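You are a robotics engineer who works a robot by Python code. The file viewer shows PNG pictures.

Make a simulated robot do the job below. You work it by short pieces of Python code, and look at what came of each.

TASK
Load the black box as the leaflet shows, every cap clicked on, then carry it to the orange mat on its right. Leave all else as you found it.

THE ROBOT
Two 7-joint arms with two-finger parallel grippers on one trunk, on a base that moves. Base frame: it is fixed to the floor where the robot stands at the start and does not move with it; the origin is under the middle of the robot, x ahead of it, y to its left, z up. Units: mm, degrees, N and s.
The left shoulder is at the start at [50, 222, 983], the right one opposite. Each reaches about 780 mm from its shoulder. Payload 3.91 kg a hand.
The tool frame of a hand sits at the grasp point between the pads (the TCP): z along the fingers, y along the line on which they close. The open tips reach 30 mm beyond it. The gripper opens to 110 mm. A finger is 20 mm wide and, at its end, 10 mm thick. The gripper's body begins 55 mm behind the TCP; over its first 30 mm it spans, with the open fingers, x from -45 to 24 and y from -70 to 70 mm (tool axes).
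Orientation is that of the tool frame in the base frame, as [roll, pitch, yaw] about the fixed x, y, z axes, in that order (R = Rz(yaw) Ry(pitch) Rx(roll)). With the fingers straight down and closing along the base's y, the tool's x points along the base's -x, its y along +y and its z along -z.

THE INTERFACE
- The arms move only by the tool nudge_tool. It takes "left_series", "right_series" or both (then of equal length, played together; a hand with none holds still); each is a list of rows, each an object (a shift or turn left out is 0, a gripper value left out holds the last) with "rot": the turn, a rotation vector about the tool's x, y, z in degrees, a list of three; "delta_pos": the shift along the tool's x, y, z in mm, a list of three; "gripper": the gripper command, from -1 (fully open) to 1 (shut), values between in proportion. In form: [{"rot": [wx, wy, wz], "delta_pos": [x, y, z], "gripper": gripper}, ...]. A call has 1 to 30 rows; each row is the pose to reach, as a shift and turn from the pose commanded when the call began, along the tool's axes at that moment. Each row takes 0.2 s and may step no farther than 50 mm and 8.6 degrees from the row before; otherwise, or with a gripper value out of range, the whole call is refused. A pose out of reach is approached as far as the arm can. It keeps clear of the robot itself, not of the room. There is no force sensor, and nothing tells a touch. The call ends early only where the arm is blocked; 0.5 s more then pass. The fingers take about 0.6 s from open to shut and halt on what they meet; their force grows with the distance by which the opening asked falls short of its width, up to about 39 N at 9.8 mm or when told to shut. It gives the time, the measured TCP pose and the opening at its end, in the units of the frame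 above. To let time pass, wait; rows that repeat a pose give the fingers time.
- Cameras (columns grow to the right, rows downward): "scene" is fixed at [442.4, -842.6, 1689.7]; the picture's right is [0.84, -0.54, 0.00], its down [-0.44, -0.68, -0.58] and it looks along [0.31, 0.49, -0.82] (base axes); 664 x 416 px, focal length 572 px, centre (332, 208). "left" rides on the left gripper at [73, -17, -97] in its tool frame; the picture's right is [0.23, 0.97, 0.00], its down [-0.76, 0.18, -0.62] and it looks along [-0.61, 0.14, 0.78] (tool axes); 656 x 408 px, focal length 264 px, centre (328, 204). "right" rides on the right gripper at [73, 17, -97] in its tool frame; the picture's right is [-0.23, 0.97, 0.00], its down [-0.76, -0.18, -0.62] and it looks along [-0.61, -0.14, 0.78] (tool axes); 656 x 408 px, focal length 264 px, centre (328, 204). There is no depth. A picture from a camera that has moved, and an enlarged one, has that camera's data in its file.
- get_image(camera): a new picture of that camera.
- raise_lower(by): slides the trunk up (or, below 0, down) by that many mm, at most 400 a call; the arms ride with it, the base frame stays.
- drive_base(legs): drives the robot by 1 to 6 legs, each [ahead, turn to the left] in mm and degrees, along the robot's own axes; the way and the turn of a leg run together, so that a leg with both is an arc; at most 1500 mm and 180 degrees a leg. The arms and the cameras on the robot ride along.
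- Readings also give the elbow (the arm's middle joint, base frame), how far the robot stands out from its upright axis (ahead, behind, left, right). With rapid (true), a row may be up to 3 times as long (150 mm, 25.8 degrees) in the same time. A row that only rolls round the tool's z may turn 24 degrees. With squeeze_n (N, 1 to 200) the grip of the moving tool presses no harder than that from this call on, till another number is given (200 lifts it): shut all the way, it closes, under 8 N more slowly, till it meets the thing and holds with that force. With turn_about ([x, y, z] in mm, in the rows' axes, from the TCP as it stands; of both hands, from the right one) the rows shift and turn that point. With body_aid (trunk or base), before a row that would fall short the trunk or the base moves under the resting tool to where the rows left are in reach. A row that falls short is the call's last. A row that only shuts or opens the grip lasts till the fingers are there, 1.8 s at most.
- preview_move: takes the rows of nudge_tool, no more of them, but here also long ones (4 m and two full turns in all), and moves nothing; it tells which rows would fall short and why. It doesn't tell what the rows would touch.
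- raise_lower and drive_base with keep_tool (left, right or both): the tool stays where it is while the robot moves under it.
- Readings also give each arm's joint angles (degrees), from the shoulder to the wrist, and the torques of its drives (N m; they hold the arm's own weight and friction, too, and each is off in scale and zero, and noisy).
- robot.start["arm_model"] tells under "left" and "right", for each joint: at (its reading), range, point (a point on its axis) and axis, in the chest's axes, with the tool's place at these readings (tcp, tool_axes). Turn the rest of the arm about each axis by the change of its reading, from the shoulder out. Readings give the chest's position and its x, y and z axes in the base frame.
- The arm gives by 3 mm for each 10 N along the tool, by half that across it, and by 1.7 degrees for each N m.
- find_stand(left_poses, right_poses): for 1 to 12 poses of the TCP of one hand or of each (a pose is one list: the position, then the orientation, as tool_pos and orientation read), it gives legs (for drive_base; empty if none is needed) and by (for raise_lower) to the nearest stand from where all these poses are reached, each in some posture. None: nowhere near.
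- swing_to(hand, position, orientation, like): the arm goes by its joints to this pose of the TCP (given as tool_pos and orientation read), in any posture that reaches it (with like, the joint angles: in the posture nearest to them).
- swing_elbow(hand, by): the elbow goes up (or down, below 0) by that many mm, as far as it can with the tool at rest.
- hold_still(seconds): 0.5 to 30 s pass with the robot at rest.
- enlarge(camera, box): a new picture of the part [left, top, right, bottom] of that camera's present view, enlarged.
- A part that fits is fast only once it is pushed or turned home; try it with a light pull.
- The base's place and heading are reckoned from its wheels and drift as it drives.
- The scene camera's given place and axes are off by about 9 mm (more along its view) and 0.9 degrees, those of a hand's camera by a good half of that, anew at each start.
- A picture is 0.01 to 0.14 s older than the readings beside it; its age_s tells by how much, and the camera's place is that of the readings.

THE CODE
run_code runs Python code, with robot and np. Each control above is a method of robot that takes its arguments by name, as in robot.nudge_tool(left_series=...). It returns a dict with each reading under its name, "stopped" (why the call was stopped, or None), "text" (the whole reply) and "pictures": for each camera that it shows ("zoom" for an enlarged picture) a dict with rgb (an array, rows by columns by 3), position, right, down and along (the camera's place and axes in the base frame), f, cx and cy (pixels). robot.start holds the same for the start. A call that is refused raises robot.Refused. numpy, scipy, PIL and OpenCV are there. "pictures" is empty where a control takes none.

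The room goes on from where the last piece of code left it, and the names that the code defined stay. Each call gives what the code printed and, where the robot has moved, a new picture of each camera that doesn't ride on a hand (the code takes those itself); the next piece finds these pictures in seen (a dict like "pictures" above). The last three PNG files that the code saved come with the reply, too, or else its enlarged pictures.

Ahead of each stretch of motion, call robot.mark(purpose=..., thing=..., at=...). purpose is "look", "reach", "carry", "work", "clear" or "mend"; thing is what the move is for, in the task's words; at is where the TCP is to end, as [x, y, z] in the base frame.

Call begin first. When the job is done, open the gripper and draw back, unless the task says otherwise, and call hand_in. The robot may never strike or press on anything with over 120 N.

Request:
begin()

```text
The code runs in /workdir/runs/start0.
time: 0.0
left_tool_pos: [479.4, 23.9, 1048.8]
left_orientation: [-180.0, -0.1, -180.0]
left_width: 109.8
left_joint angles: [116.5, 5.2, -81.3, 55.2, -73.2, 113.5, -124.4]
left_joint torques: [14.09, 1.76, 4.27, -1.05, -0.06, -0.1, 0.09]
left_elbow: [317.3, 229.2, 1118.3]
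right_tool_pos: [349.6, -291.8, 949.6]
right_orientation: [180.0, 0.1, -179.9]
right_width: 110.1
right_joint angles: [99.1, 66.8, -68.2, 115.7, -72.4, 115.2, -126.5]
right_joint torques: [8.22, -0.84, 4.6, -0.97, -0.03, 0.03, -0.04]
right_elbow: [182.0, -489.3, 1011.7]
trunk travel left (down, up): [-225.0, 257.0]
robot x, y, heading: [-1.5, 3.0, 0.0]
stands out: [527.0, 293.0, 297.0, 556.0]
chest position: [0.3, -0.7, 981.5]
chest axes: [[1.0, 0.0, 0.0], [0.0, 1.0, 0.0], [0.0, 0.0, 1.0]]
at 0 s; pictures: scene
```

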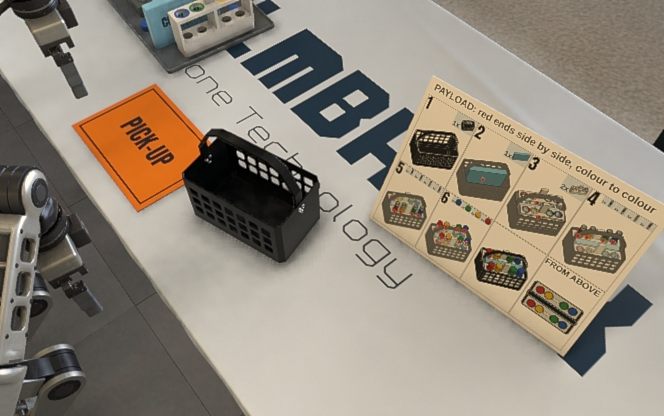

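```python
from PIL import Image
import json
print({k:v for k,v in robot.start.items() if k not in('pictures','text')})
def save(p,name,scale=1):
    im=Image.fromarray(p['rgb'].astype(np.uint8))
    if scale!=1: im=im.resize((int(im.width*scale),int(im.height*scale)),Image.LANCZOS)
    im.save(name)
r=robot.enlarge(camera='scene',box=[360,65,664,365])
print(r['text'])
save(r['pictures']['zoom'],'leaf.png')
r=robot.get_image(camera='left'); save(r['pictures']['left'],'l.png',2); L0=r['pictures']['left']
r=robot.get_image(camera='right'); save(r['pictures']['right'],'r.png',2); R0=r['pictures']['right']
print({k:v for k,v in L0.items() if k!='rgb'})
```

```text
{'stopped': None, 'time': 0.0, 'left_tool_pos': [479.4, 23.9, 1048.8], 'left_orientation': [-180.0, -0.1, -180.0], 'left_width': 109.8, 'left_joint angles': [116.5, 5.2, -81.3, 55.2, -73.2, 113.5, -124.4], 'left_joint torques': [14.09, 1.76, 4.27, -1.05, -0.06, -0.1, 0.09], 'left_elbow': [317.3, 229.2, 1118.3], 'right_tool_pos': [349.6, -291.8, 949.6], 'right_orientation': [180.0, 0.1, -179.9], 'right_width': 110.1, 'right_joint angles': [99.1, 66.8, -68.2, 115.7, -72.4, 115.2, -126.5], 'right_joint torques': [8.22, -0.84, 4.6, -0.97, -0.03, 0.03, -0.04], 'right_elbow': [182.0, -489.3, 1011.7], 'trunk travel left (down, up)': [-225.0, 257.0], 'robot x, y, heading': [-1.5, 3.0, 0.0], 'stands out': [527.0, 293.0, 297.0, 556.0], 'chest position': [0.3, -0.7, 981.5], 'chest axes': [[1.0, 0.0, 0.0], [0.0, 1.0, 0.0], [0.0, 0.0, 1.0]], 'arm_model': {'left': {'at': [116.53, 5.2, -81.25, 55.18, -73.22, 113.49, -124.45], 'range': [[-66.0, 170.0], [-23.0, 147.0], [-147.0, 147.0], [2.0, 144.0], [-164.0, 164.0], [-115.0, 115.0], [-172.0, 172.0]], 'point': [[50.0, 157.8, 0.0], [50.0, 222.2, 0.0], [129.5, 230.3, 39.7], [315.4, 229.5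, 135.9], [377.7, 172.6, 177.9], [479.3, 24.4, 256.0], [479.3, 24.4, 201.0]], 'axis': [[0.0, -1.0, 0.0], [-0.4467, 0.0, 0.8947], [-0.891, -0.0907, -0.4448], [0.4538, -0.1515, -0.8781], [-0.5188, 0.7563, -0.3986], [0.8247, 0.5656, -0.0001], [0.0, 0.0001, 1.0]], 'slides': [False, False, False, False, False, False, False], 'tcp': [479.3, 24.4, 66.0], 'tool_axes': [[-1.0, 0.0, 0.0], [0.0, 1.0, -0.0001], [0.0, -0.0001, -1.0]]}, 'right': {'at': [99.14, 66.85, -68.22, 115.71, -72.39, 115.16, -126.48], 'range': [[-66.0, 170.0], [-23.0, 147.0], [-147.0, 147.0], [2.0, 144.0], [-164.0, 164.0], [-115.0, 115.0], [-172.0, 172.0]], 'point': [[50.0, -157.8, 0.0], [50.0, -222.2, 0.0], [84.7, -304.3, 5.6], [181.2, -488.6, 28.6], [244.6, -434.9, 73.3], [349.9, -292.3, 156.6], [350.0, -292.4, 101.6]], 'axis': [[0.0, -1.0, 0.0], [0.1589, 0.0, -0.9873], [0.3882, -0.9195, 0.0625], [-0.4844, -0.1459, 0.8626], [0.538, 0.7279, 0.4252], [-0.8041, 0.5945, -0.0002], [0.0002, -0.0001, -1.0]], 'slides': [False, False, False, False, False, False, False], 'tcp': [350.0, -292.4, -33.4], 'tool_axes': [[-1.0, -0.0001, -0.0002], [-0.0001, 1.0, -0.0001], [0.0002, -0.0001, -1.0]]}}}
1.39 times; it has an f, cx and cy of its own
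{'position': array([ 406.3,    6.9, 1147. ]), 'right': array([-0.2283,  0.9736,  0.0014]), 'down': array([0.7611, 0.1775, 0.6239]), 'along': array([ 0.6071,  0.1435, -0.7816]), 'f': 263.9, 'cx': 328.0, 'cy': 204.0, 'age_s': 0.022}
at 0 s; pictures: leaf.png, l.png, r.png
```

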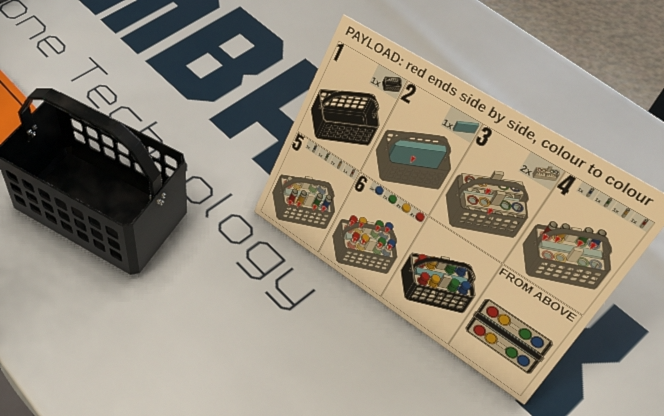

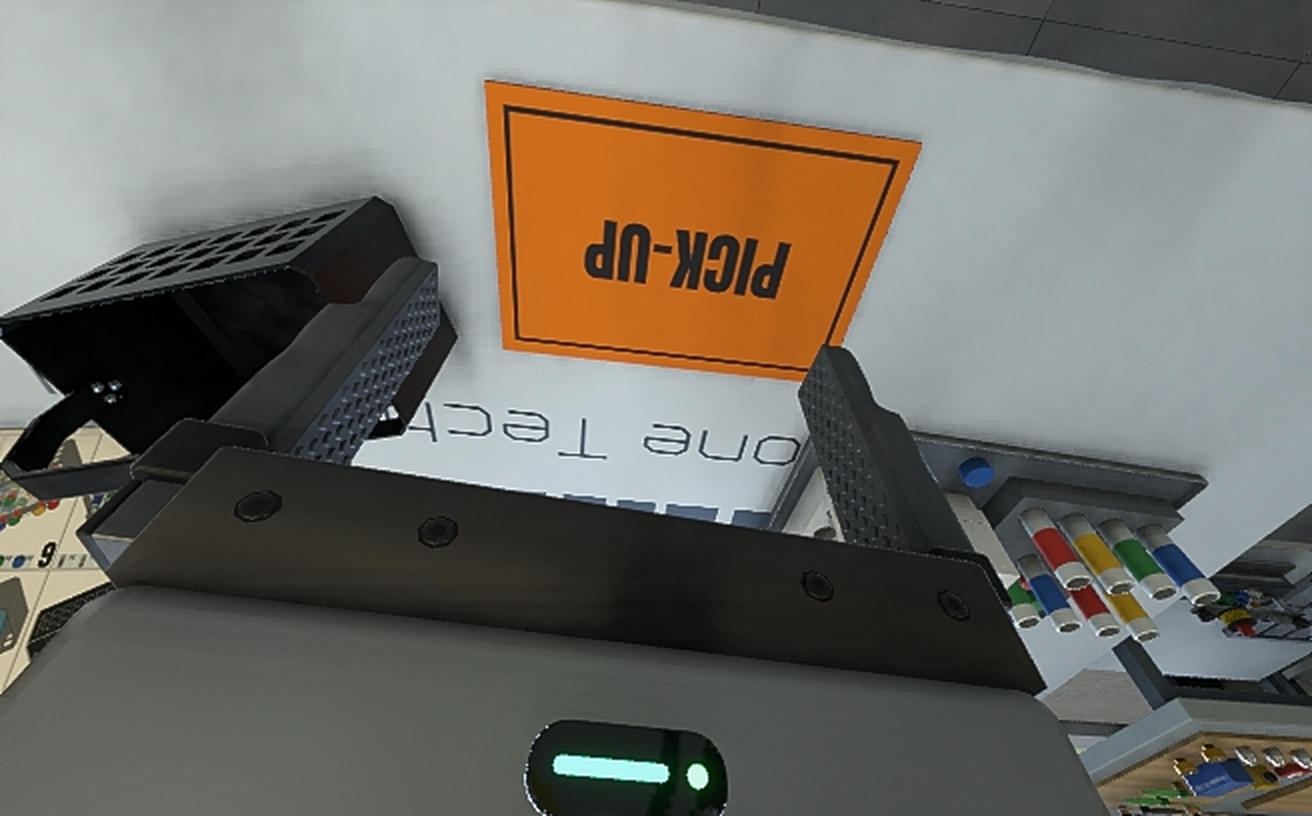

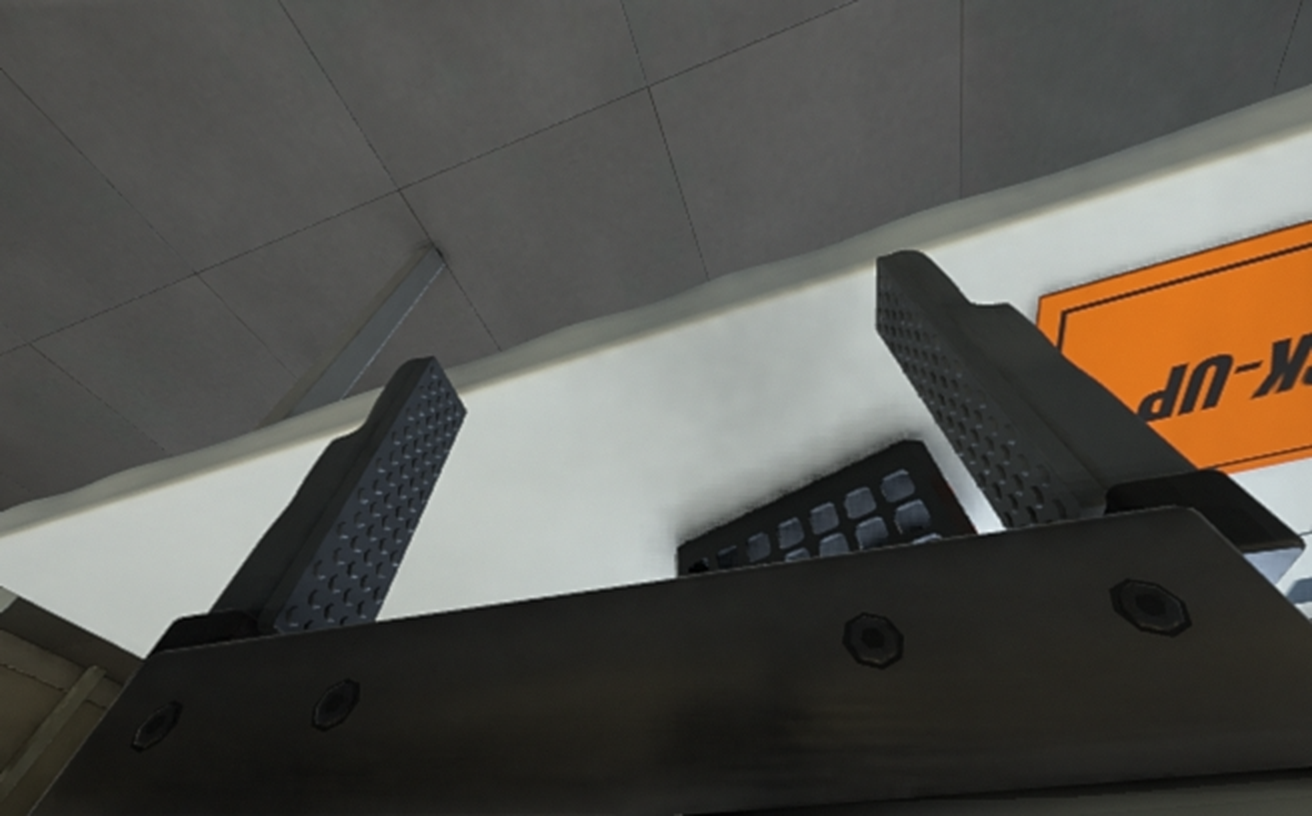

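```python
def zoom(cam,box,name,scale=2):
    r=robot.enlarge(camera=cam,box=box)
    p=r['pictures']['zoom']; save(p,name,scale); return p
zoom('scene',[395,85,535,205],'a.png')
zoom('scene',[495,145,645,285],'b.png')
zoom('scene',[370,160,500,275],'c.png')
```

```text
at 0 s; pictures: a.png, b.png, c.png
```

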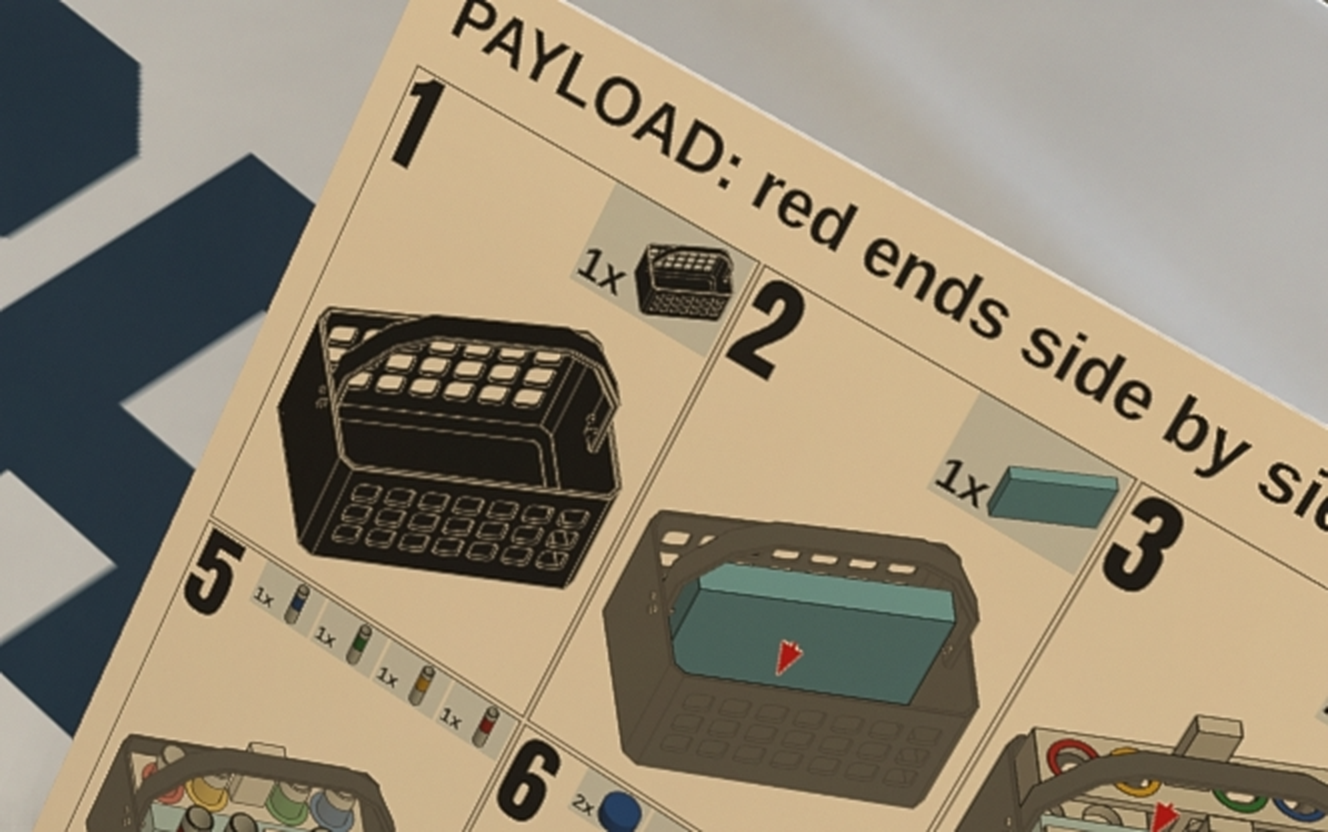

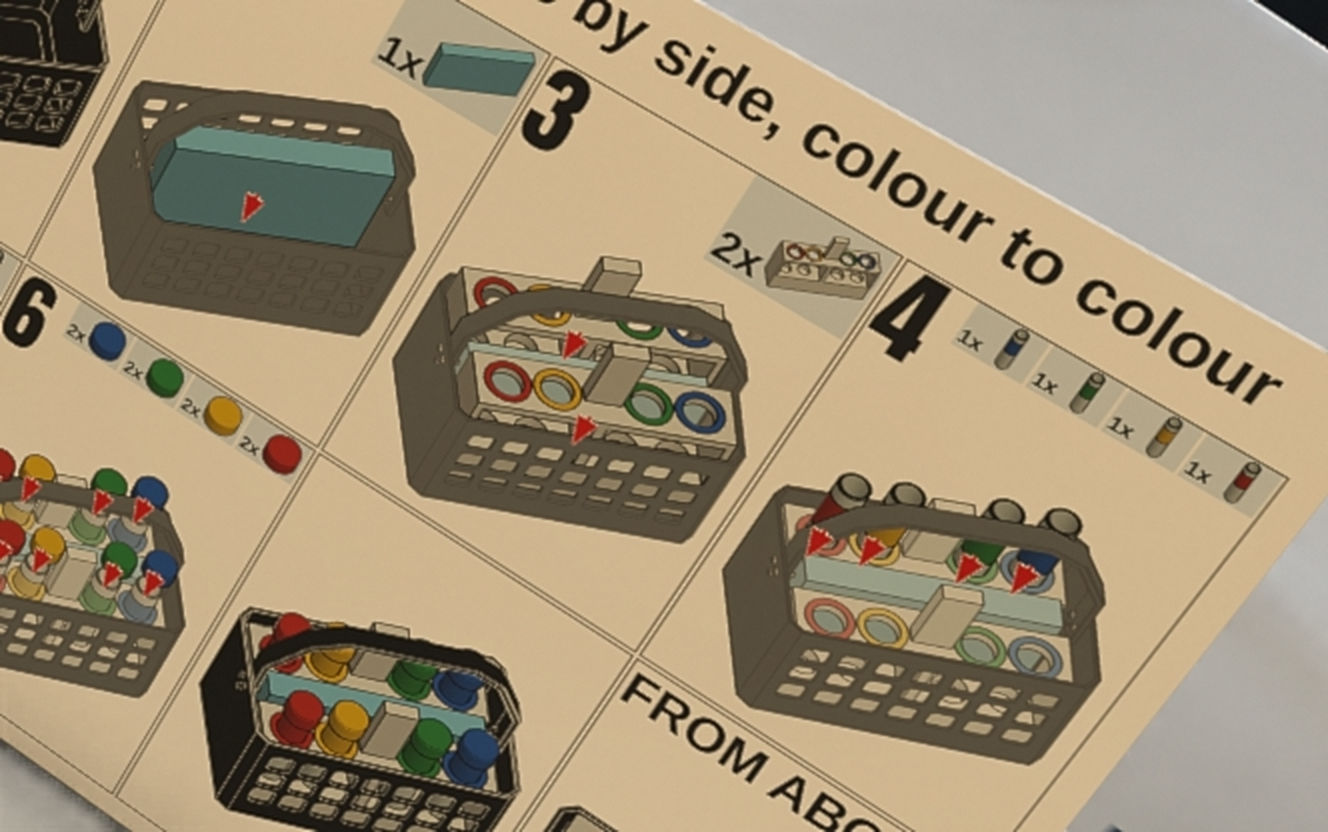

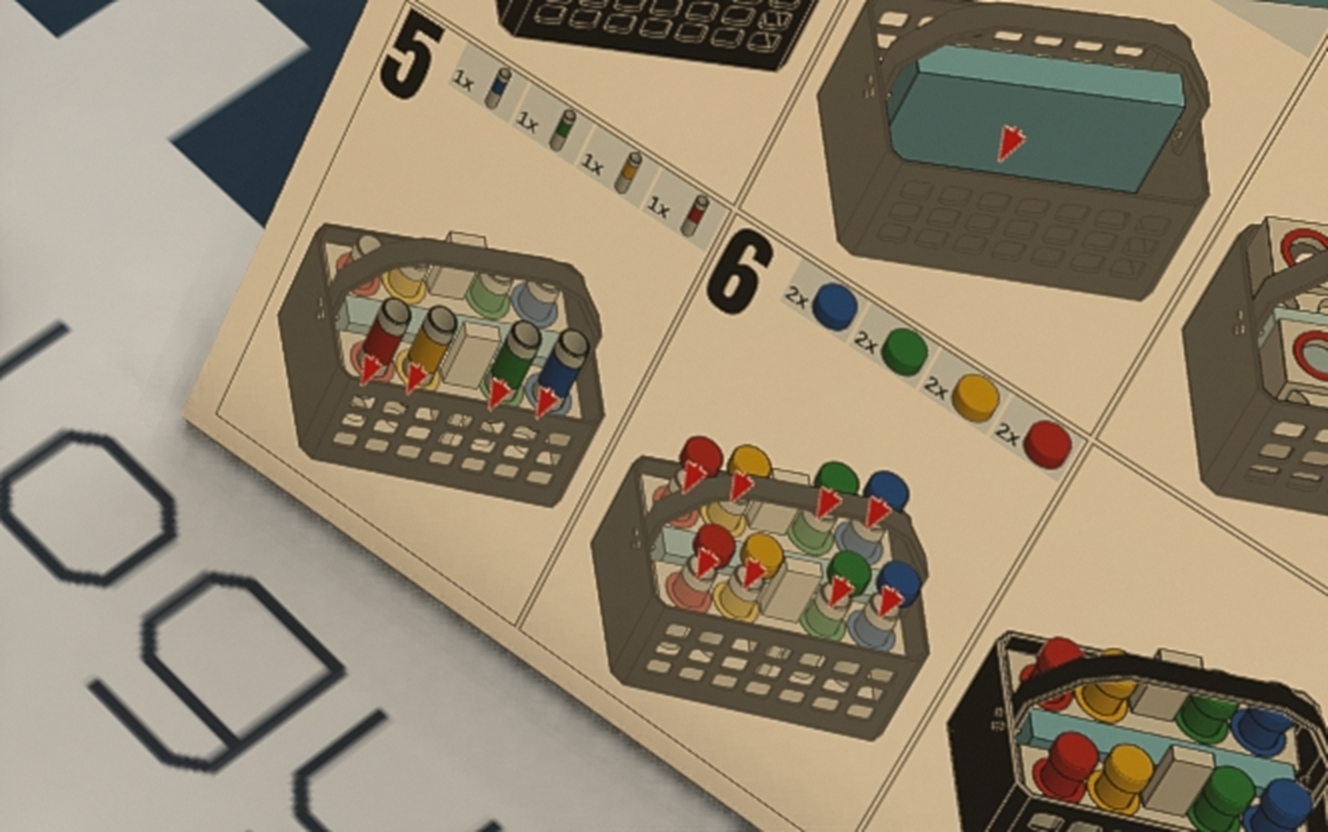

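```python
zoom('scene',[465,240,605,345],'a.png')
zoom('scene',[165,120,345,270],'b.png')
zoom('scene',[125,0,285,85],'c.png')
```

```text
at 0 s; pictures: a.png, b.png, c.png
```

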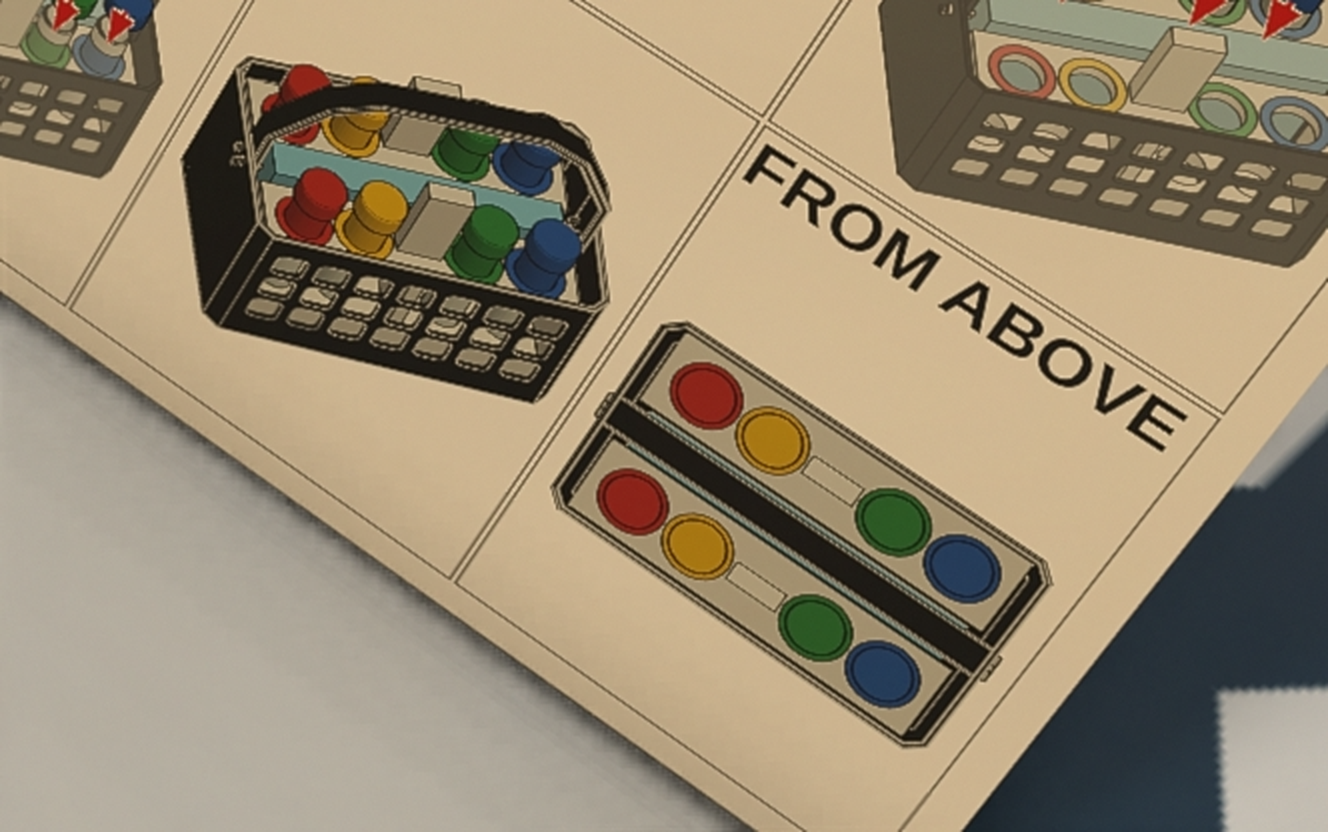

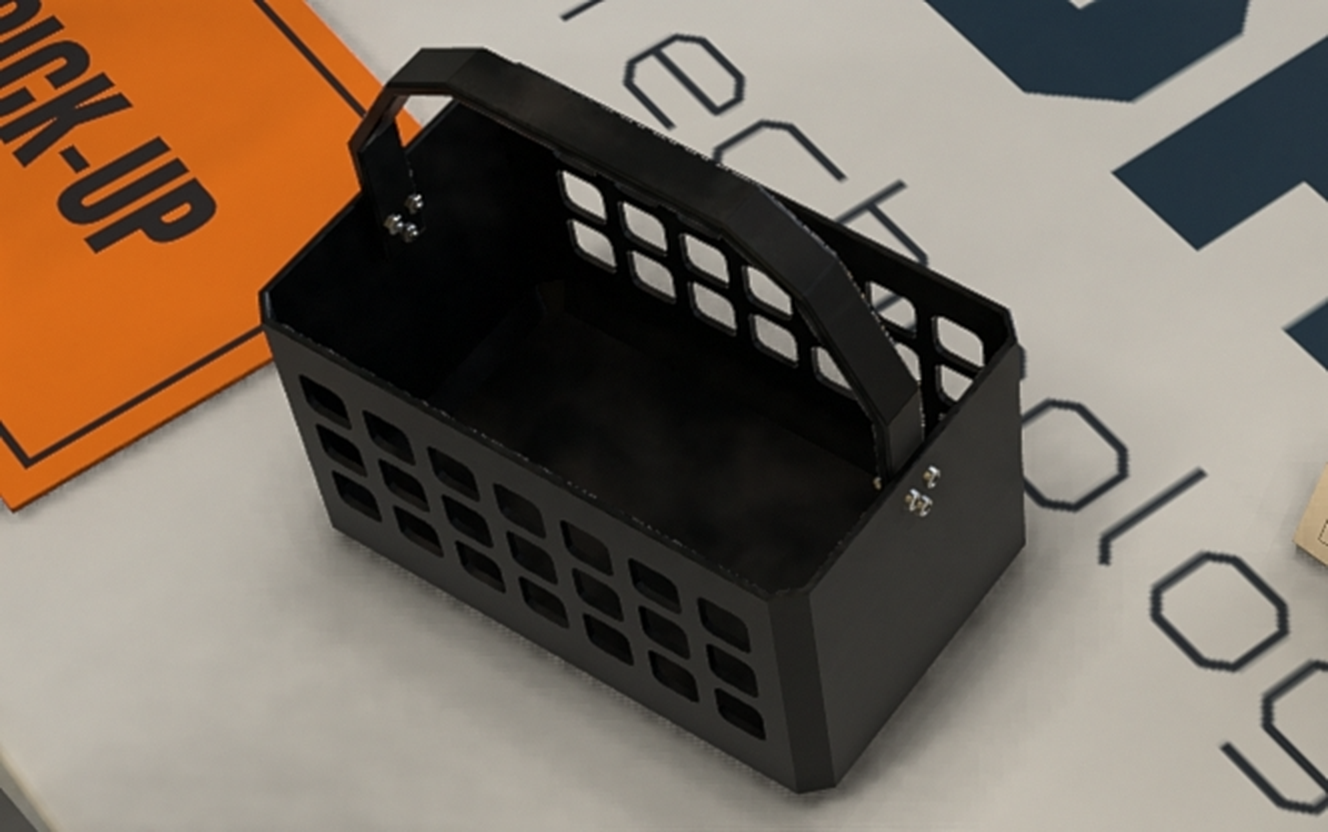

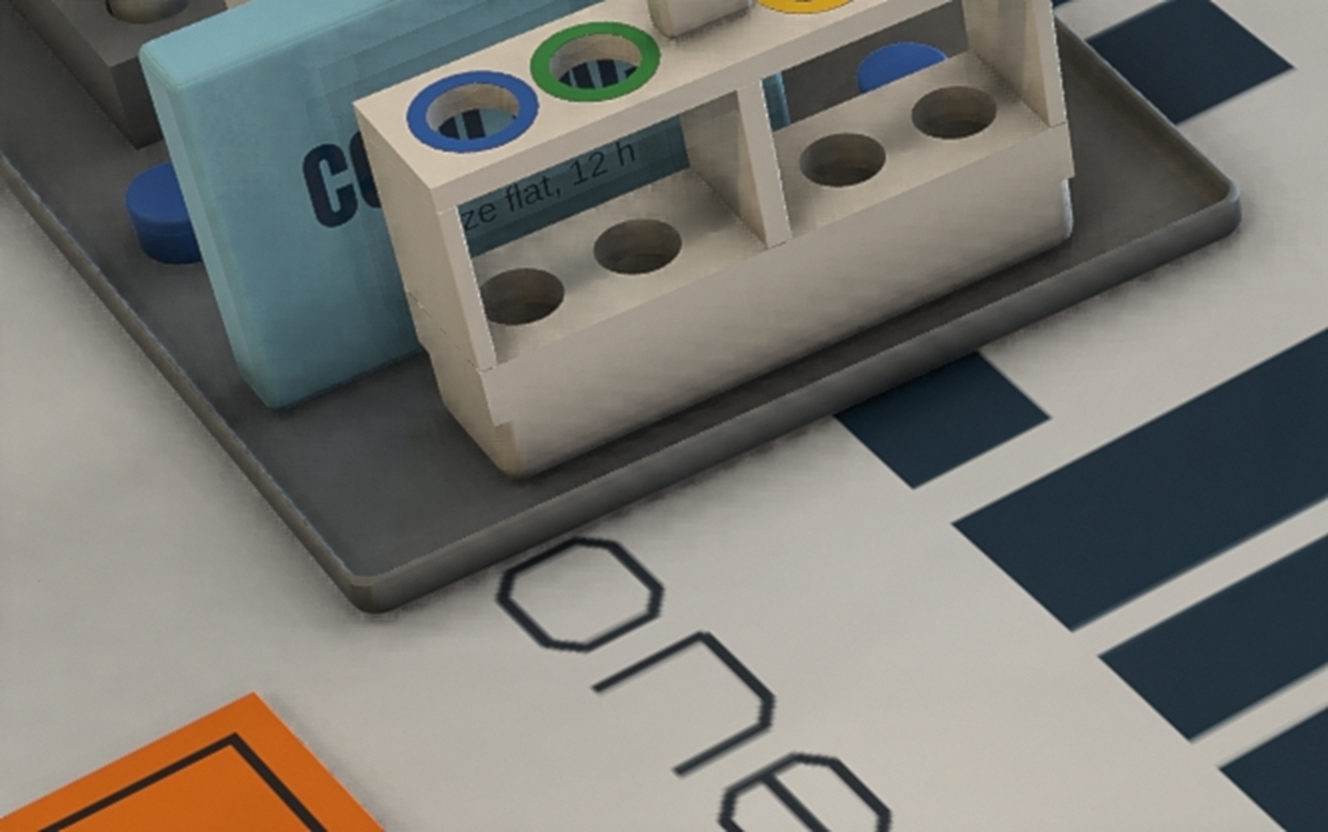

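```python
from scipy.spatial.transform import Rotation as Rot
import cv2
def ray(p,u,v):
    d=np.array(p['along'])+np.array(p['right'])*(u-p['cx'])/p['f']+np.array(p['down'])*(v-p['cy'])/p['f']
    return np.array(p['position'],float),d/np.linalg.norm(d)
def onz(p,u,v,z):
    o,d=ray(p,u,v); return o+d*(z-o[2])/d[2]
def proj(p,X):
    X=np.array(X,float)-np.array(p['position']); 
    z=X@np.array(p['along'])
    return np.stack([p['cx']+p['f']*(X@np.array(p['right']))/z,p['cy']+p['f']*(X@np.array(p['down']))/z],-1)
def tri(obs):
    A=np.zeros((3,3));b=np.zeros(3);rs=[]
    for p,u,v in obs:
        o,d=ray(p,u,v);M=np.eye(3)-np.outer(d,d);A+=M;b+=M@o;rs.append((o,M))
    X=np.linalg.solve(A,b)
    return X.round(1),[round(float(np.linalg.norm(M@(X-o))),1) for o,M in rs]
S0=robot.get_image(camera='scene')['pictures']['scene']
print({k:v for k,v in S0.items() if k!='rgb'})
# mat corners
print(tri([(S0,139,211),(L0,485/2,80/2),(R0,1041/2,296/2)]))
print(tri([(S0,72.5,123),(L0,922/2,142/2)]))
print(tri([(S0,156,84),(L0,826/2,382/2)]))
zl=zoom('left',[440,190,656,340],'a.png')
zb=zoom('left',[0,80,260,260],'b.png')
save(S0,'c.png',2)
```

```text
{'position': array([ 442.4, -842.6, 1689.7]), 'right': array([ 0.8398, -0.5429,  0.    ]), 'down': array([-0.4428, -0.6849, -0.5787]), 'along': array([ 0.3142,  0.486 , -0.8156]), 'f': 571.5, 'cx': 332.0, 'cy': 208.0, 'age_s': 0.03}
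(array([473.7, -85.3, 758.1]), [0.9, 2.3, 3.0])
(array([441.1, 182.8, 793.3]), [0.2, 0.2])
(array([640.1, 217.4, 772.7]), [4.9, 4.9])
at 0 s; pictures: a.png, b.png, c.png
```

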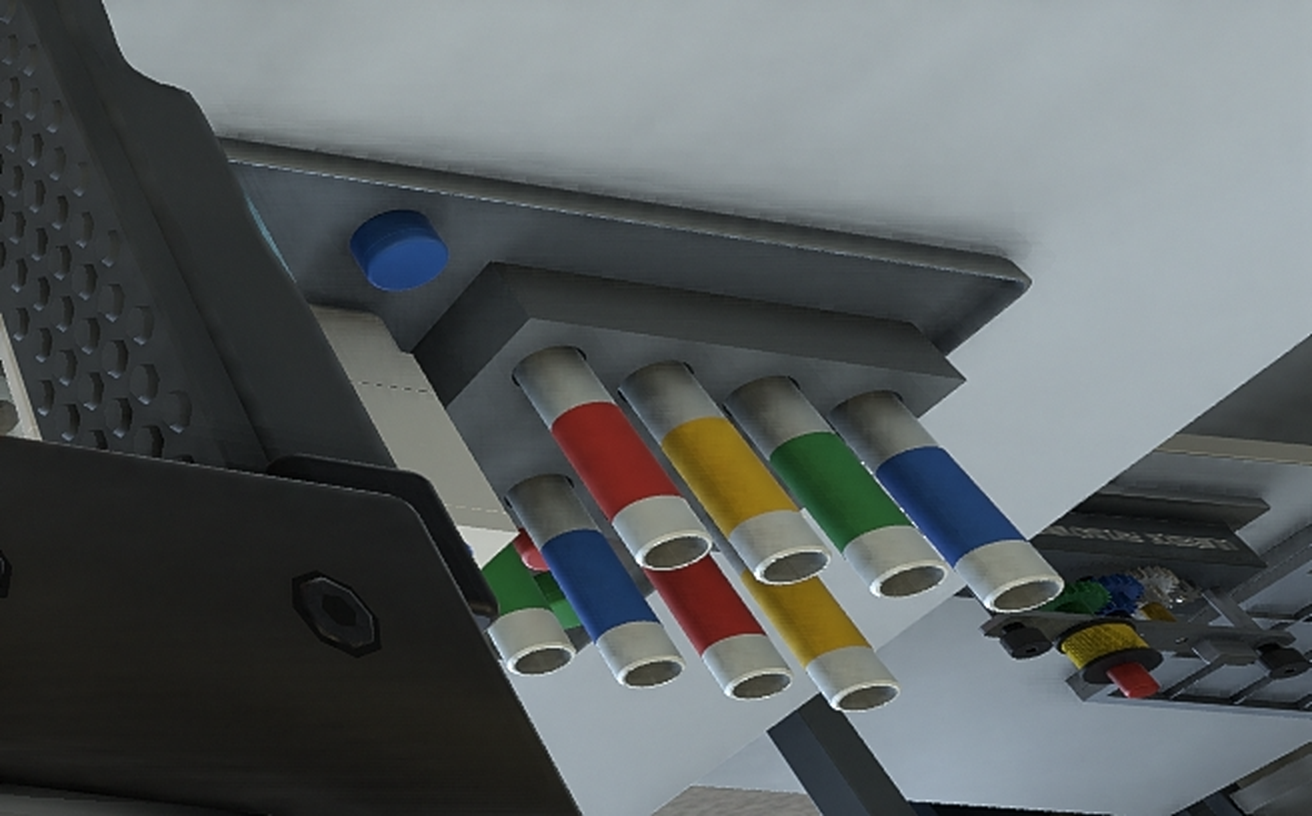

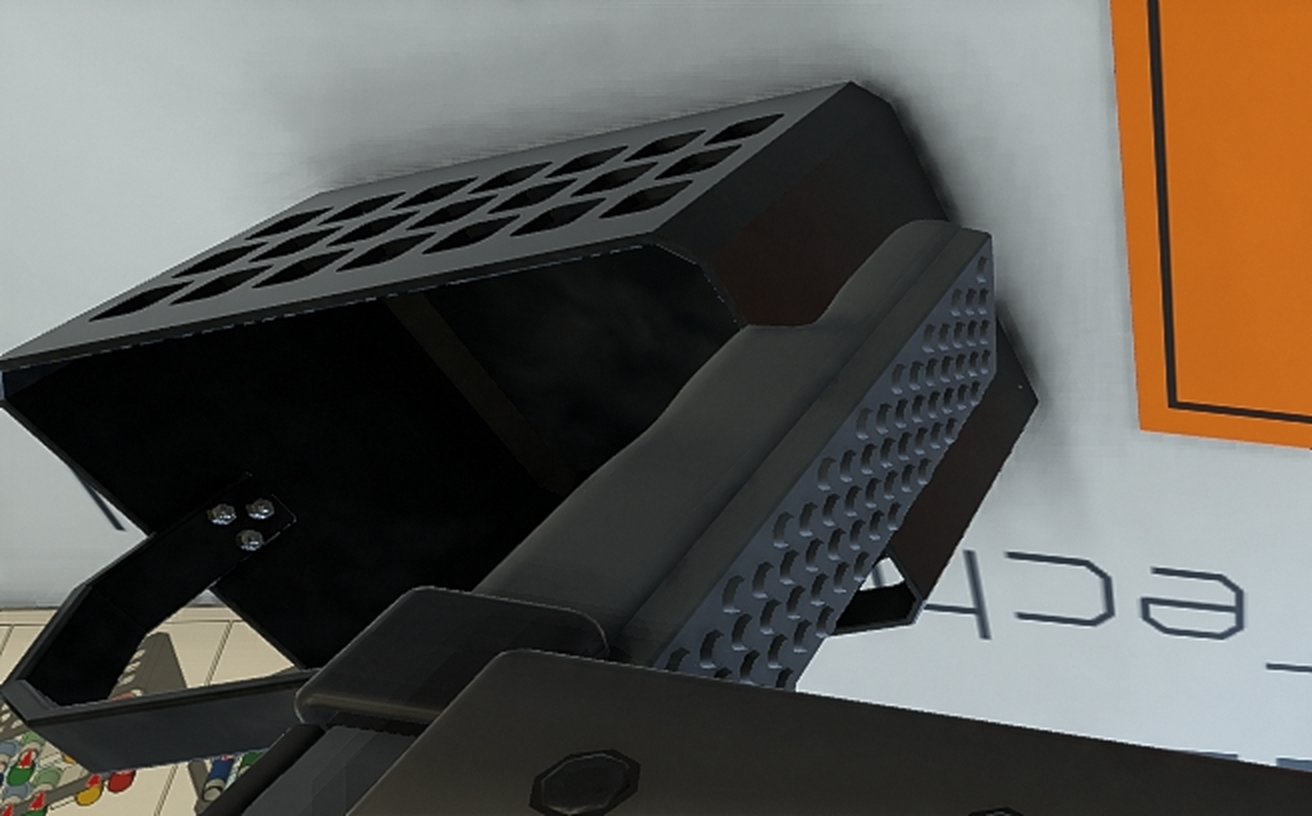

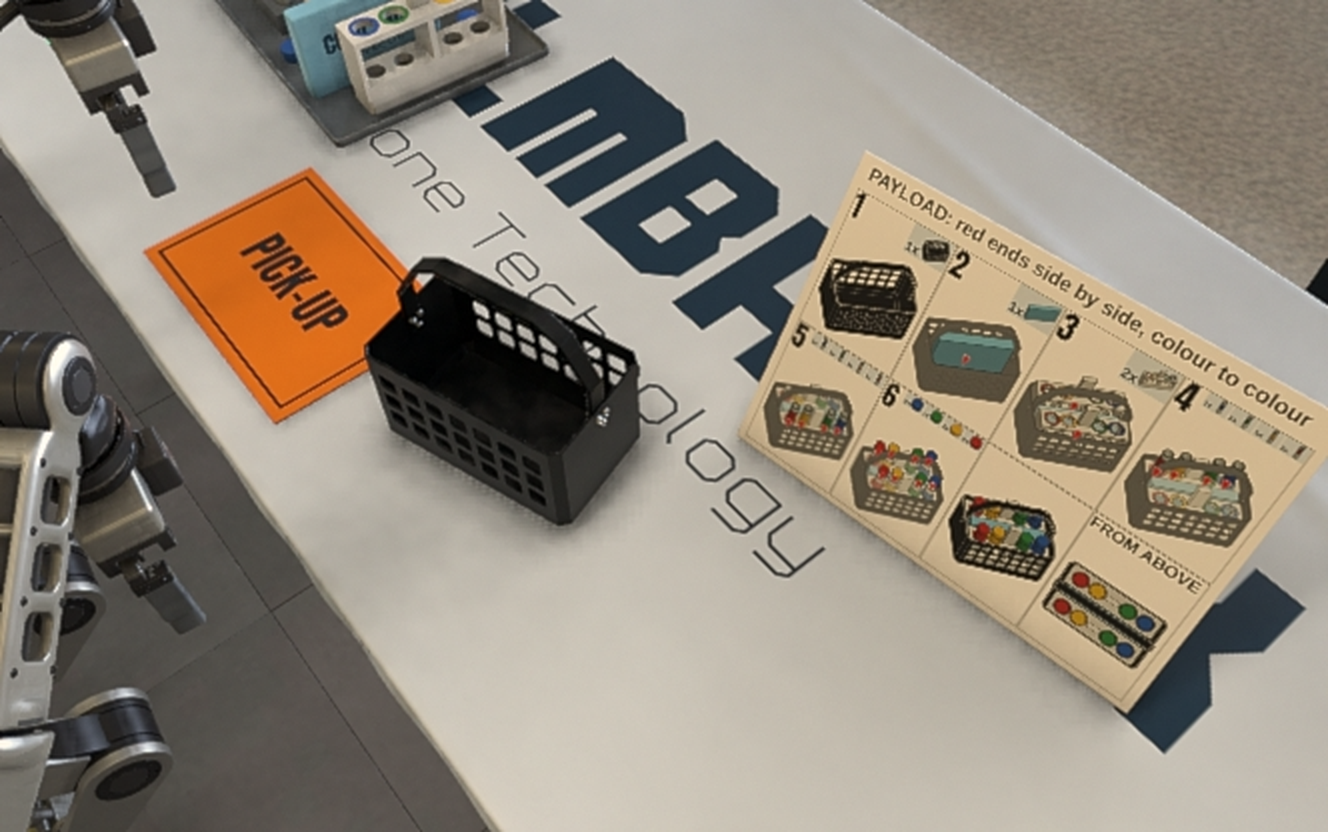

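```python
for z in (745,755,765):
    print('z',z)
    print(' mat L',[onz(L0,u/2,v/2,z).round(0)[:2] for u,v in [(485,80),(922,142),(504,348)]])
    print(' mat R',[onz(R0,u/2,v/2,z).round(0)[:2] for u,v in [(1041,296)]])
    print(' mat S',[onz(S0,u/2,v/2,z).round(0)[:2] for u,v in [(278,422),(145,250),(310,168)]])
    print(' box L',[onz(L0,u/2,v/2,z).round(0)[:2] for u,v in [(377,197),(391,206),(457,337),(143,245)]])
    print(' box R',[onz(R0,u/2,v/2,z).round(0)[:2] for u,v in [(903,439),(921,441),(678,548)]])
    print(' box S',[onz(S0,u/2,v/2,z).round(0)[:2] for u,v in [(389,430),(558,524),(570,522),(640,436)]])
    print(' edge L',[onz(L0,u/2,v/2,z).round(0)[:2] for u,v in [(650,5),(1300,105)]])
    print(' edge R',[onz(R0,u/2,v/2,z).round(0)[:2] for u,v in [(20,535),(660,325),(1300,115)]])
    print(' tray S',[onz(S0,u/2,v/2,z+10).round(0)[:2] for u,v in [(338,140),(548,48)]])
    print(' tray L',[onz(L0,u/2,v/2,z+10).round(0)[:2] for u,v in [(1207,482),(915,440)]])
    print(' leaflet S',[onz(S0,u/2,v/2,z).round(0)[:2] for u,v in [(738,436),(1127,711)]])
    print(' tubes',[onz(zl,u/2,v/2,z+130).round(0)[:2] for u,v in [(673,551),(793,566),(908,579),(1024,595),(540,659),(650,672),(758,684),(866,696)]])
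    print(' tubes bot',[onz(zl,u/2,v/2,z+35).round(0)[:2] for u,v in [(550,370),(657,386),(762,400),(868,415),(540,497)]])
```

```text
z 745
 mat L [array([478., -90.]), array([446., 207.]), array([683., -67.])]
 mat R [array([479., -76.])]
 mat S [array([475., -74.]), array([439., 232.]), array([648., 256.])]
 box L [array([ 571., -165.]), array([ 576., -156.]), array([ 681., -108.]), array([ 651., -346.])]
 box R [array([ 584., -153.]), array([ 590., -139.]), array([ 678., -348.])]
 box S [array([ 565., -144.]), array([ 654., -331.]), array([ 664., -335.]), array([ 773., -287.])]
 edge L [array([415.,   6.]), array([368., 441.])]
 edge R [array([ 524., -923.]), array([ 445., -312.]), array([401.,  30.])]
 tray S [array([694., 272.]), array([994., 289.])]
 tray L [array([675., 677.]), array([692., 340.])]
 leaflet S [array([ 855., -340.]), array([ 971., -755.])]
 tubes [array([727., 471.]), array([725., 516.]), array([723., 560.]), array([722., 606.]), array([796., 472.]), array([795., 517.]), array([793., 562.]), array([791., 607.])]
 tubes bot [array([744., 498.]), array([743., 545.]), array([740., 592.]), array([739., 641.]), array([817., 548.])]
z 755
 mat L [array([476., -88.]), array([445., 202.]), array([676., -65.])]
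 mat R [array([473., -82.])]
 mat S [array([475., -82.]), array([439., 220.]), array([646., 245.])]
 box L [array([ 567., -161.]), array([ 572., -152.]), array([ 674., -105.]), array([ 645., -338.])]
 box R [array([ 574., -157.]), array([ 579., -144.]), array([ 664., -345.])]
 box S [array([ 564., -152.]), array([ 651., -336.]), array([ 662., -340.]), array([ 769., -293.])]
 edge L [array([415.,   6.]), array([369., 430.])]
 edge R [array([ 516., -901.]), array([ 440., -310.]), array([397.,  20.])]
 tray S [array([691., 260.]), array([988., 277.])]
 tray L [array([669., 660.]), array([685., 332.])]
 leaflet S [array([ 851., -346.]), array([ 966., -756.])]
 tubes [array([715., 454.]), array([714., 497.]), array([711., 539.]), array([711., 584.]), array([781., 455.]), array([780., 498.]), array([779., 541.]), array([777., 585.])]
 tubes bot [array([735., 484.]), array([733., 531.]), array([731., 576.]), array([730., 624.]), array([806., 534.])]
z 765
 mat L [array([474., -85.]), array([444., 197.]), array([669., -63.])]
 mat R [array([466., -89.])]
 mat S [array([474., -91.]), array([439., 209.]), array([644., 233.])]
 box L [array([ 563., -157.]), array([ 567., -148.]), array([ 667., -102.]), array([ 639., -329.])]
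 box R [array([ 564., -161.]), array([ 569., -148.]), array([ 651., -343.])]
 box S [array([ 562., -159.]), array([ 649., -341.]), array([ 659., -346.]), array([ 766., -299.])]
 edge L [array([415.,   6.]), array([370., 420.])]
 edge R [array([ 508., -880.]), array([ 434., -309.]), array([393.,  10.])]
 tray S [array([688., 249.]), array([982., 264.])]
 tray L [array([662., 643.]), array([677., 323.])]
 leaflet S [array([ 846., -351.]), array([ 960., -757.])]
 tubes [array([703., 437.]), array([702., 479.]), array([700., 519.]), array([699., 562.]), array([767., 438.]), array([766., 480.]), array([764., 521.]), array([763., 563.])]
 tubes bot [array([725., 471.]), array([724., 516.]), array([722., 560.]), array([721., 607.]), array([795., 519.])]
at 0 s; pictures: none, as the robot has not moved
```

```python
def ori(yaw=0,tilt=0):
    # yaw: heading of the hand (camera side trails), tilt: fingers lean forward
    R=Rot.from_euler('z',yaw,degrees=True)*Rot.from_euler('y',-tilt,degrees=True)*Rot.from_matrix(np.diag([-1.,1,-1]))
    return R
def eul(R): return list(R.as_euler('xyz',degrees=True).round(2))
def P(x,y,z,yaw=0,tilt=0): return [x,y,z]+[float(a) for a in eul(ori(yaw,tilt))]
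for name,kw in [
 ('tubes',dict(left_poses=[P(780,590,880),P(710,450,880)])),
 ('far',dict(left_poses=[P(950,500,790)])),
 ('far2',dict(left_poses=[P(1100,500,790)])),
 ('far3',dict(left_poses=[P(1300,500,790)])),
 ('far+load',dict(left_poses=[P(950,500,790),P(780,590,880),P(540,400,900)])),
 ('far+box',dict(left_poses=[P(950,500,790),P(780,590,880),P(665,-222,900)])),
 ('far+boxR',dict(left_poses=[P(950,500,790),P(780,590,880),P(540,400,900)],right_poses=[P(665,-222,950,-65),P(540,400,950)])),
 ]:
    try:
        r=robot.find_stand(**kw); print(name,r['text'])
    except Exception as e: print(name,e)
zoom('scene',[0,150,200,416],'a.png')
```

```text
tubes legs: [[0.0, 33.7], [270.4, 0.0], [0.0, -48.7]]
by: 100.0
far legs: [[0.0, 55.3], [1185.9, 0.0], [0.0, -145.3]]
by: 0.0
far2 legs: [[0.0, 55.3], [1185.9, 0.0], [0.0, -145.3]]
by: 0.0
far3 legs: None
by: None
far+load legs: None
by: None
far+box legs: None
by: None
far+boxR legs: None
by: None
at 0 s; pictures: scene, a.png
```

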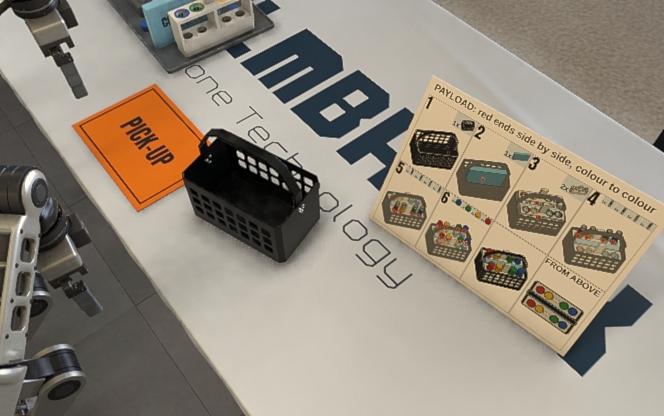

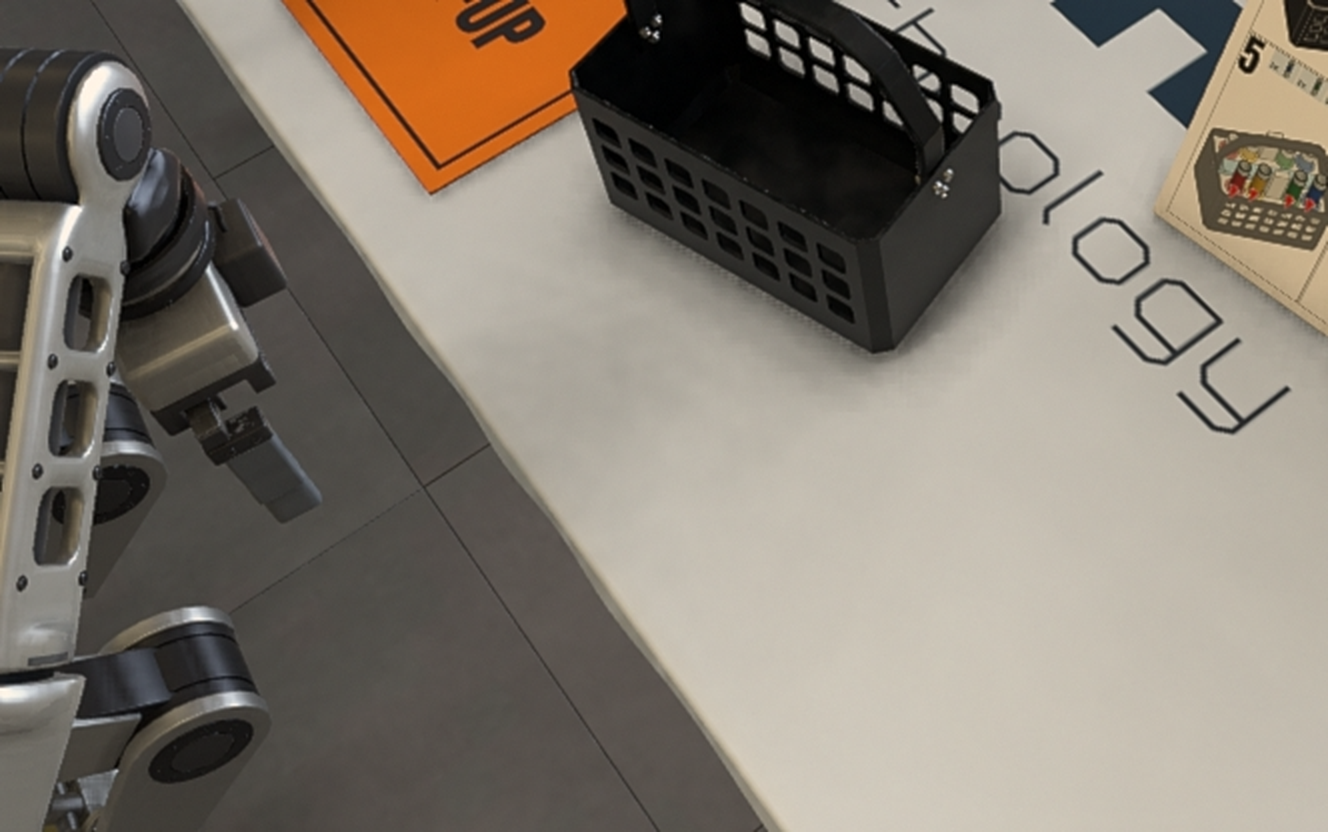

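```python
def endpose(legs,st=(-1.5,3.0,0.0)):
    x,y,h=st
    for a,t in legs:
        hr=np.radians(h);tr=np.radians(t)
        if abs(tr)<1e-6: x+=a*np.cos(hr);y+=a*np.sin(hr)
        else:
            r=a/tr; x+=r*(np.sin(hr+tr)-np.sin(hr)); y+=-r*(np.cos(hr+tr)-np.cos(hr))
        h+=t
    return round(x),round(y),round(h,1)
def edge_d(x,y): return ((415-x)*424+(6-y)*46)/np.hypot(424,46)
import time
for x in (800,850,880,910,940):
  for y in (100,450):
    t=time.time()
    r=robot.find_stand(left_poses=[P(x,y,800),P(x-200,y,800)])
    l=r.get('legs')
    e=endpose(l) if l is not None else None
    print(x,y,e,r.get('by'),e and round(edge_d(e[0],e[1])),round(time.time()-t,1))
print(robot.find_stand(left_poses=[P(800,100,800)]).keys())
```

```text
800 100 (224, -72, -15.0) 0.0 198 0.6
800 450 (223, 153, -15.0) 0.0 175 0.5
850 100 (224, -72, -30.0) 0.0 198 0.5
850 450 (223, 153, -15.0) 0.0 175 0.7
880 100 (224, -72, -30.0) 0.0 198 0.6
880 450 (149, 303, -60.0) 0.0 232 0.5
910 100 (224, -72, -30.0) 0.0 198 0.7
910 450 (149, 303, -60.0) 0.0 232 0.5
940 100 (223, -147, -60.0) 0.0 207 0.6
940 450 (674, 978, -90.0) 0.0 -362 0.7
dict_keys(['stopped', 'text', 'legs', 'by', 'pictures'])
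at 0 s; pictures: scene
```

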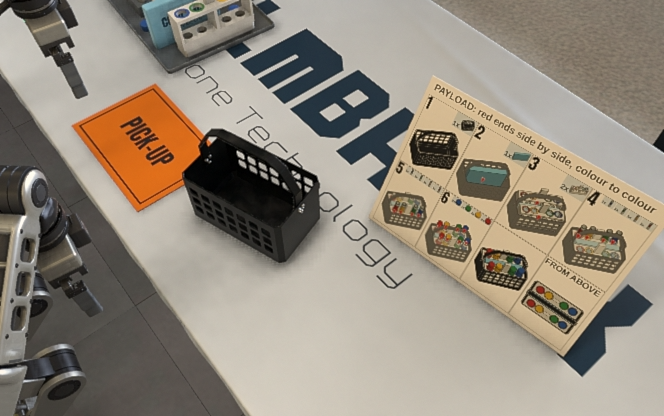

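```python
print('blue2',onz(S0,125+900/8.3,-9.5+65/8.3+0,780), )
zt=zoom('scene',[125,0,285,85],'c.png')
print('blue2',onz(zt,900/2,65/2,780),'blue1',onz(zt,170/2,195/2,780),onz(zl,402/2,262/2,780))
print('red,green',onz(zl,530/2,550/2,775),onz(zl,560/2,600/2,775))
print('leg',onz(R0,437/2,250/2,0))
print('table end',[onz(zl,u/2,v/2,760).round() for u,v in [(1310,335),(1030,535),(650,812)]])
print('rack bottom',[onz(zt,u/2,v/2,763).round() for u,v in [(515,478),(1070,232),(445,400)]])
print('pack bottom',[onz(zt,u/2,v/2,763).round() for u,v in [(275,407),(240,375)]])
for z in (840,850,860,870): print(z,'rack top',[onz(zt,u/2,v/2,z).round() for u,v in [(430,188),(353,102)]],'pack top',[onz(zt,u/2,v/2,z).round() for u,v in [(165,88),(140,48)]])
zbx=zoom('scene',[165,120,345,270],'b.png')
for z in (850,860,870,880): print(z,'rim',[onz(zbx,u/2,v/2,z).round()[:2] for u,v in [(262,322),(768,595),(808,592),(1017,342),(1005,308),(260,293)]])
print('bottom',[onz(zbx,u/2,v/2,760).round()[:2] for u,v in [(333,526),(797,792),(833,787),(1025,545)]])
for z in (920,930,940,950,960): print(z,'handle',[onz(zbx,u/2,v/2,z).round()[:2] for u,v in [(447,83),(485,50),(718,222),(757,186)]])
```

```text
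blue2 [942.7391263  410.32193832 780.        ]
blue2 [923.94427953 373.82342581 780.        ] blue1 [707.23866394 436.86798912 780.        ] [703.33231712 405.03096703 780.        ]
red,green [858.64077275 577.63590924 775.        ] [891.05782951 617.93298279 775.        ]
leg [ 585.71305595 -807.64822337    0.        ]
table end [array([674., 809., 760.]), array([814., 819., 760.]), array([1094.,  843.,  760.])]
rack bottom [array([747., 281., 763.]), array([938., 293., 763.]), array([744., 324., 763.])]
pack bottom [array([700., 349., 763.]), array([697., 368., 763.])]
840 rack top [array([753., 315., 840.]), array([751., 364., 840.])] pack top [array([708., 400., 840.]), array([709., 422., 840.])]
850 rack top [array([750., 302., 850.]), array([747., 350., 850.])] pack top [array([704., 385., 850.]), array([706., 407., 850.])]
860 rack top [array([746., 288., 860.]), array([744., 336., 860.])] pack top [array([701., 371., 860.]), array([702., 392., 860.])]
870 rack top [array([742., 274., 870.]), array([740., 321., 870.])] pack top [array([698., 356., 870.]), array([699., 377., 870.])]
850 rim [array([ 568., -133.]), array([ 657., -321.]), array([ 669., -327.]), array([ 778., -278.]), array([ 782., -264.]), array([ 573., -121.])]
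860 rim [array([ 567., -141.]), array([ 655., -328.]), array([ 666., -334.]), array([ 774., -285.]), array([ 778., -271.]), array([ 571., -129.])]
870 rim [array([ 565., -150.]), array([ 652., -334.]), array([ 663., -340.]), array([ 770., -292.]), array([ 774., -277.]), array([ 570., -138.])]
880 rim [array([ 564., -158.]), array([ 650., -340.]), array([ 660., -346.]), array([ 766., -298.]), array([ 770., -284.]), array([ 568., -147.])]
bottom [array([ 565., -156.]), array([ 649., -340.]), array([ 660., -345.]), array([ 767., -297.])]
920 handle [array([ 650., -133.]), array([ 667., -126.]), array([ 696., -233.]), array([ 714., -227.])]
930 handle [array([ 647., -142.]), array([ 664., -136.]), array([ 693., -241.]), array([ 710., -235.])]
940 handle [array([ 645., -151.]), array([ 661., -145.]), array([ 689., -249.]), array([ 707., -243.])]
950 handle [array([ 642., -161.]), array([ 658., -154.]), array([ 686., -257.]), array([ 703., -251.])]
960 handle [array([ 639., -170.]), array([ 656., -164.]), array([ 683., -265.]), array([ 699., -259.])]
at 0 s; pictures: c.png, b.png
```

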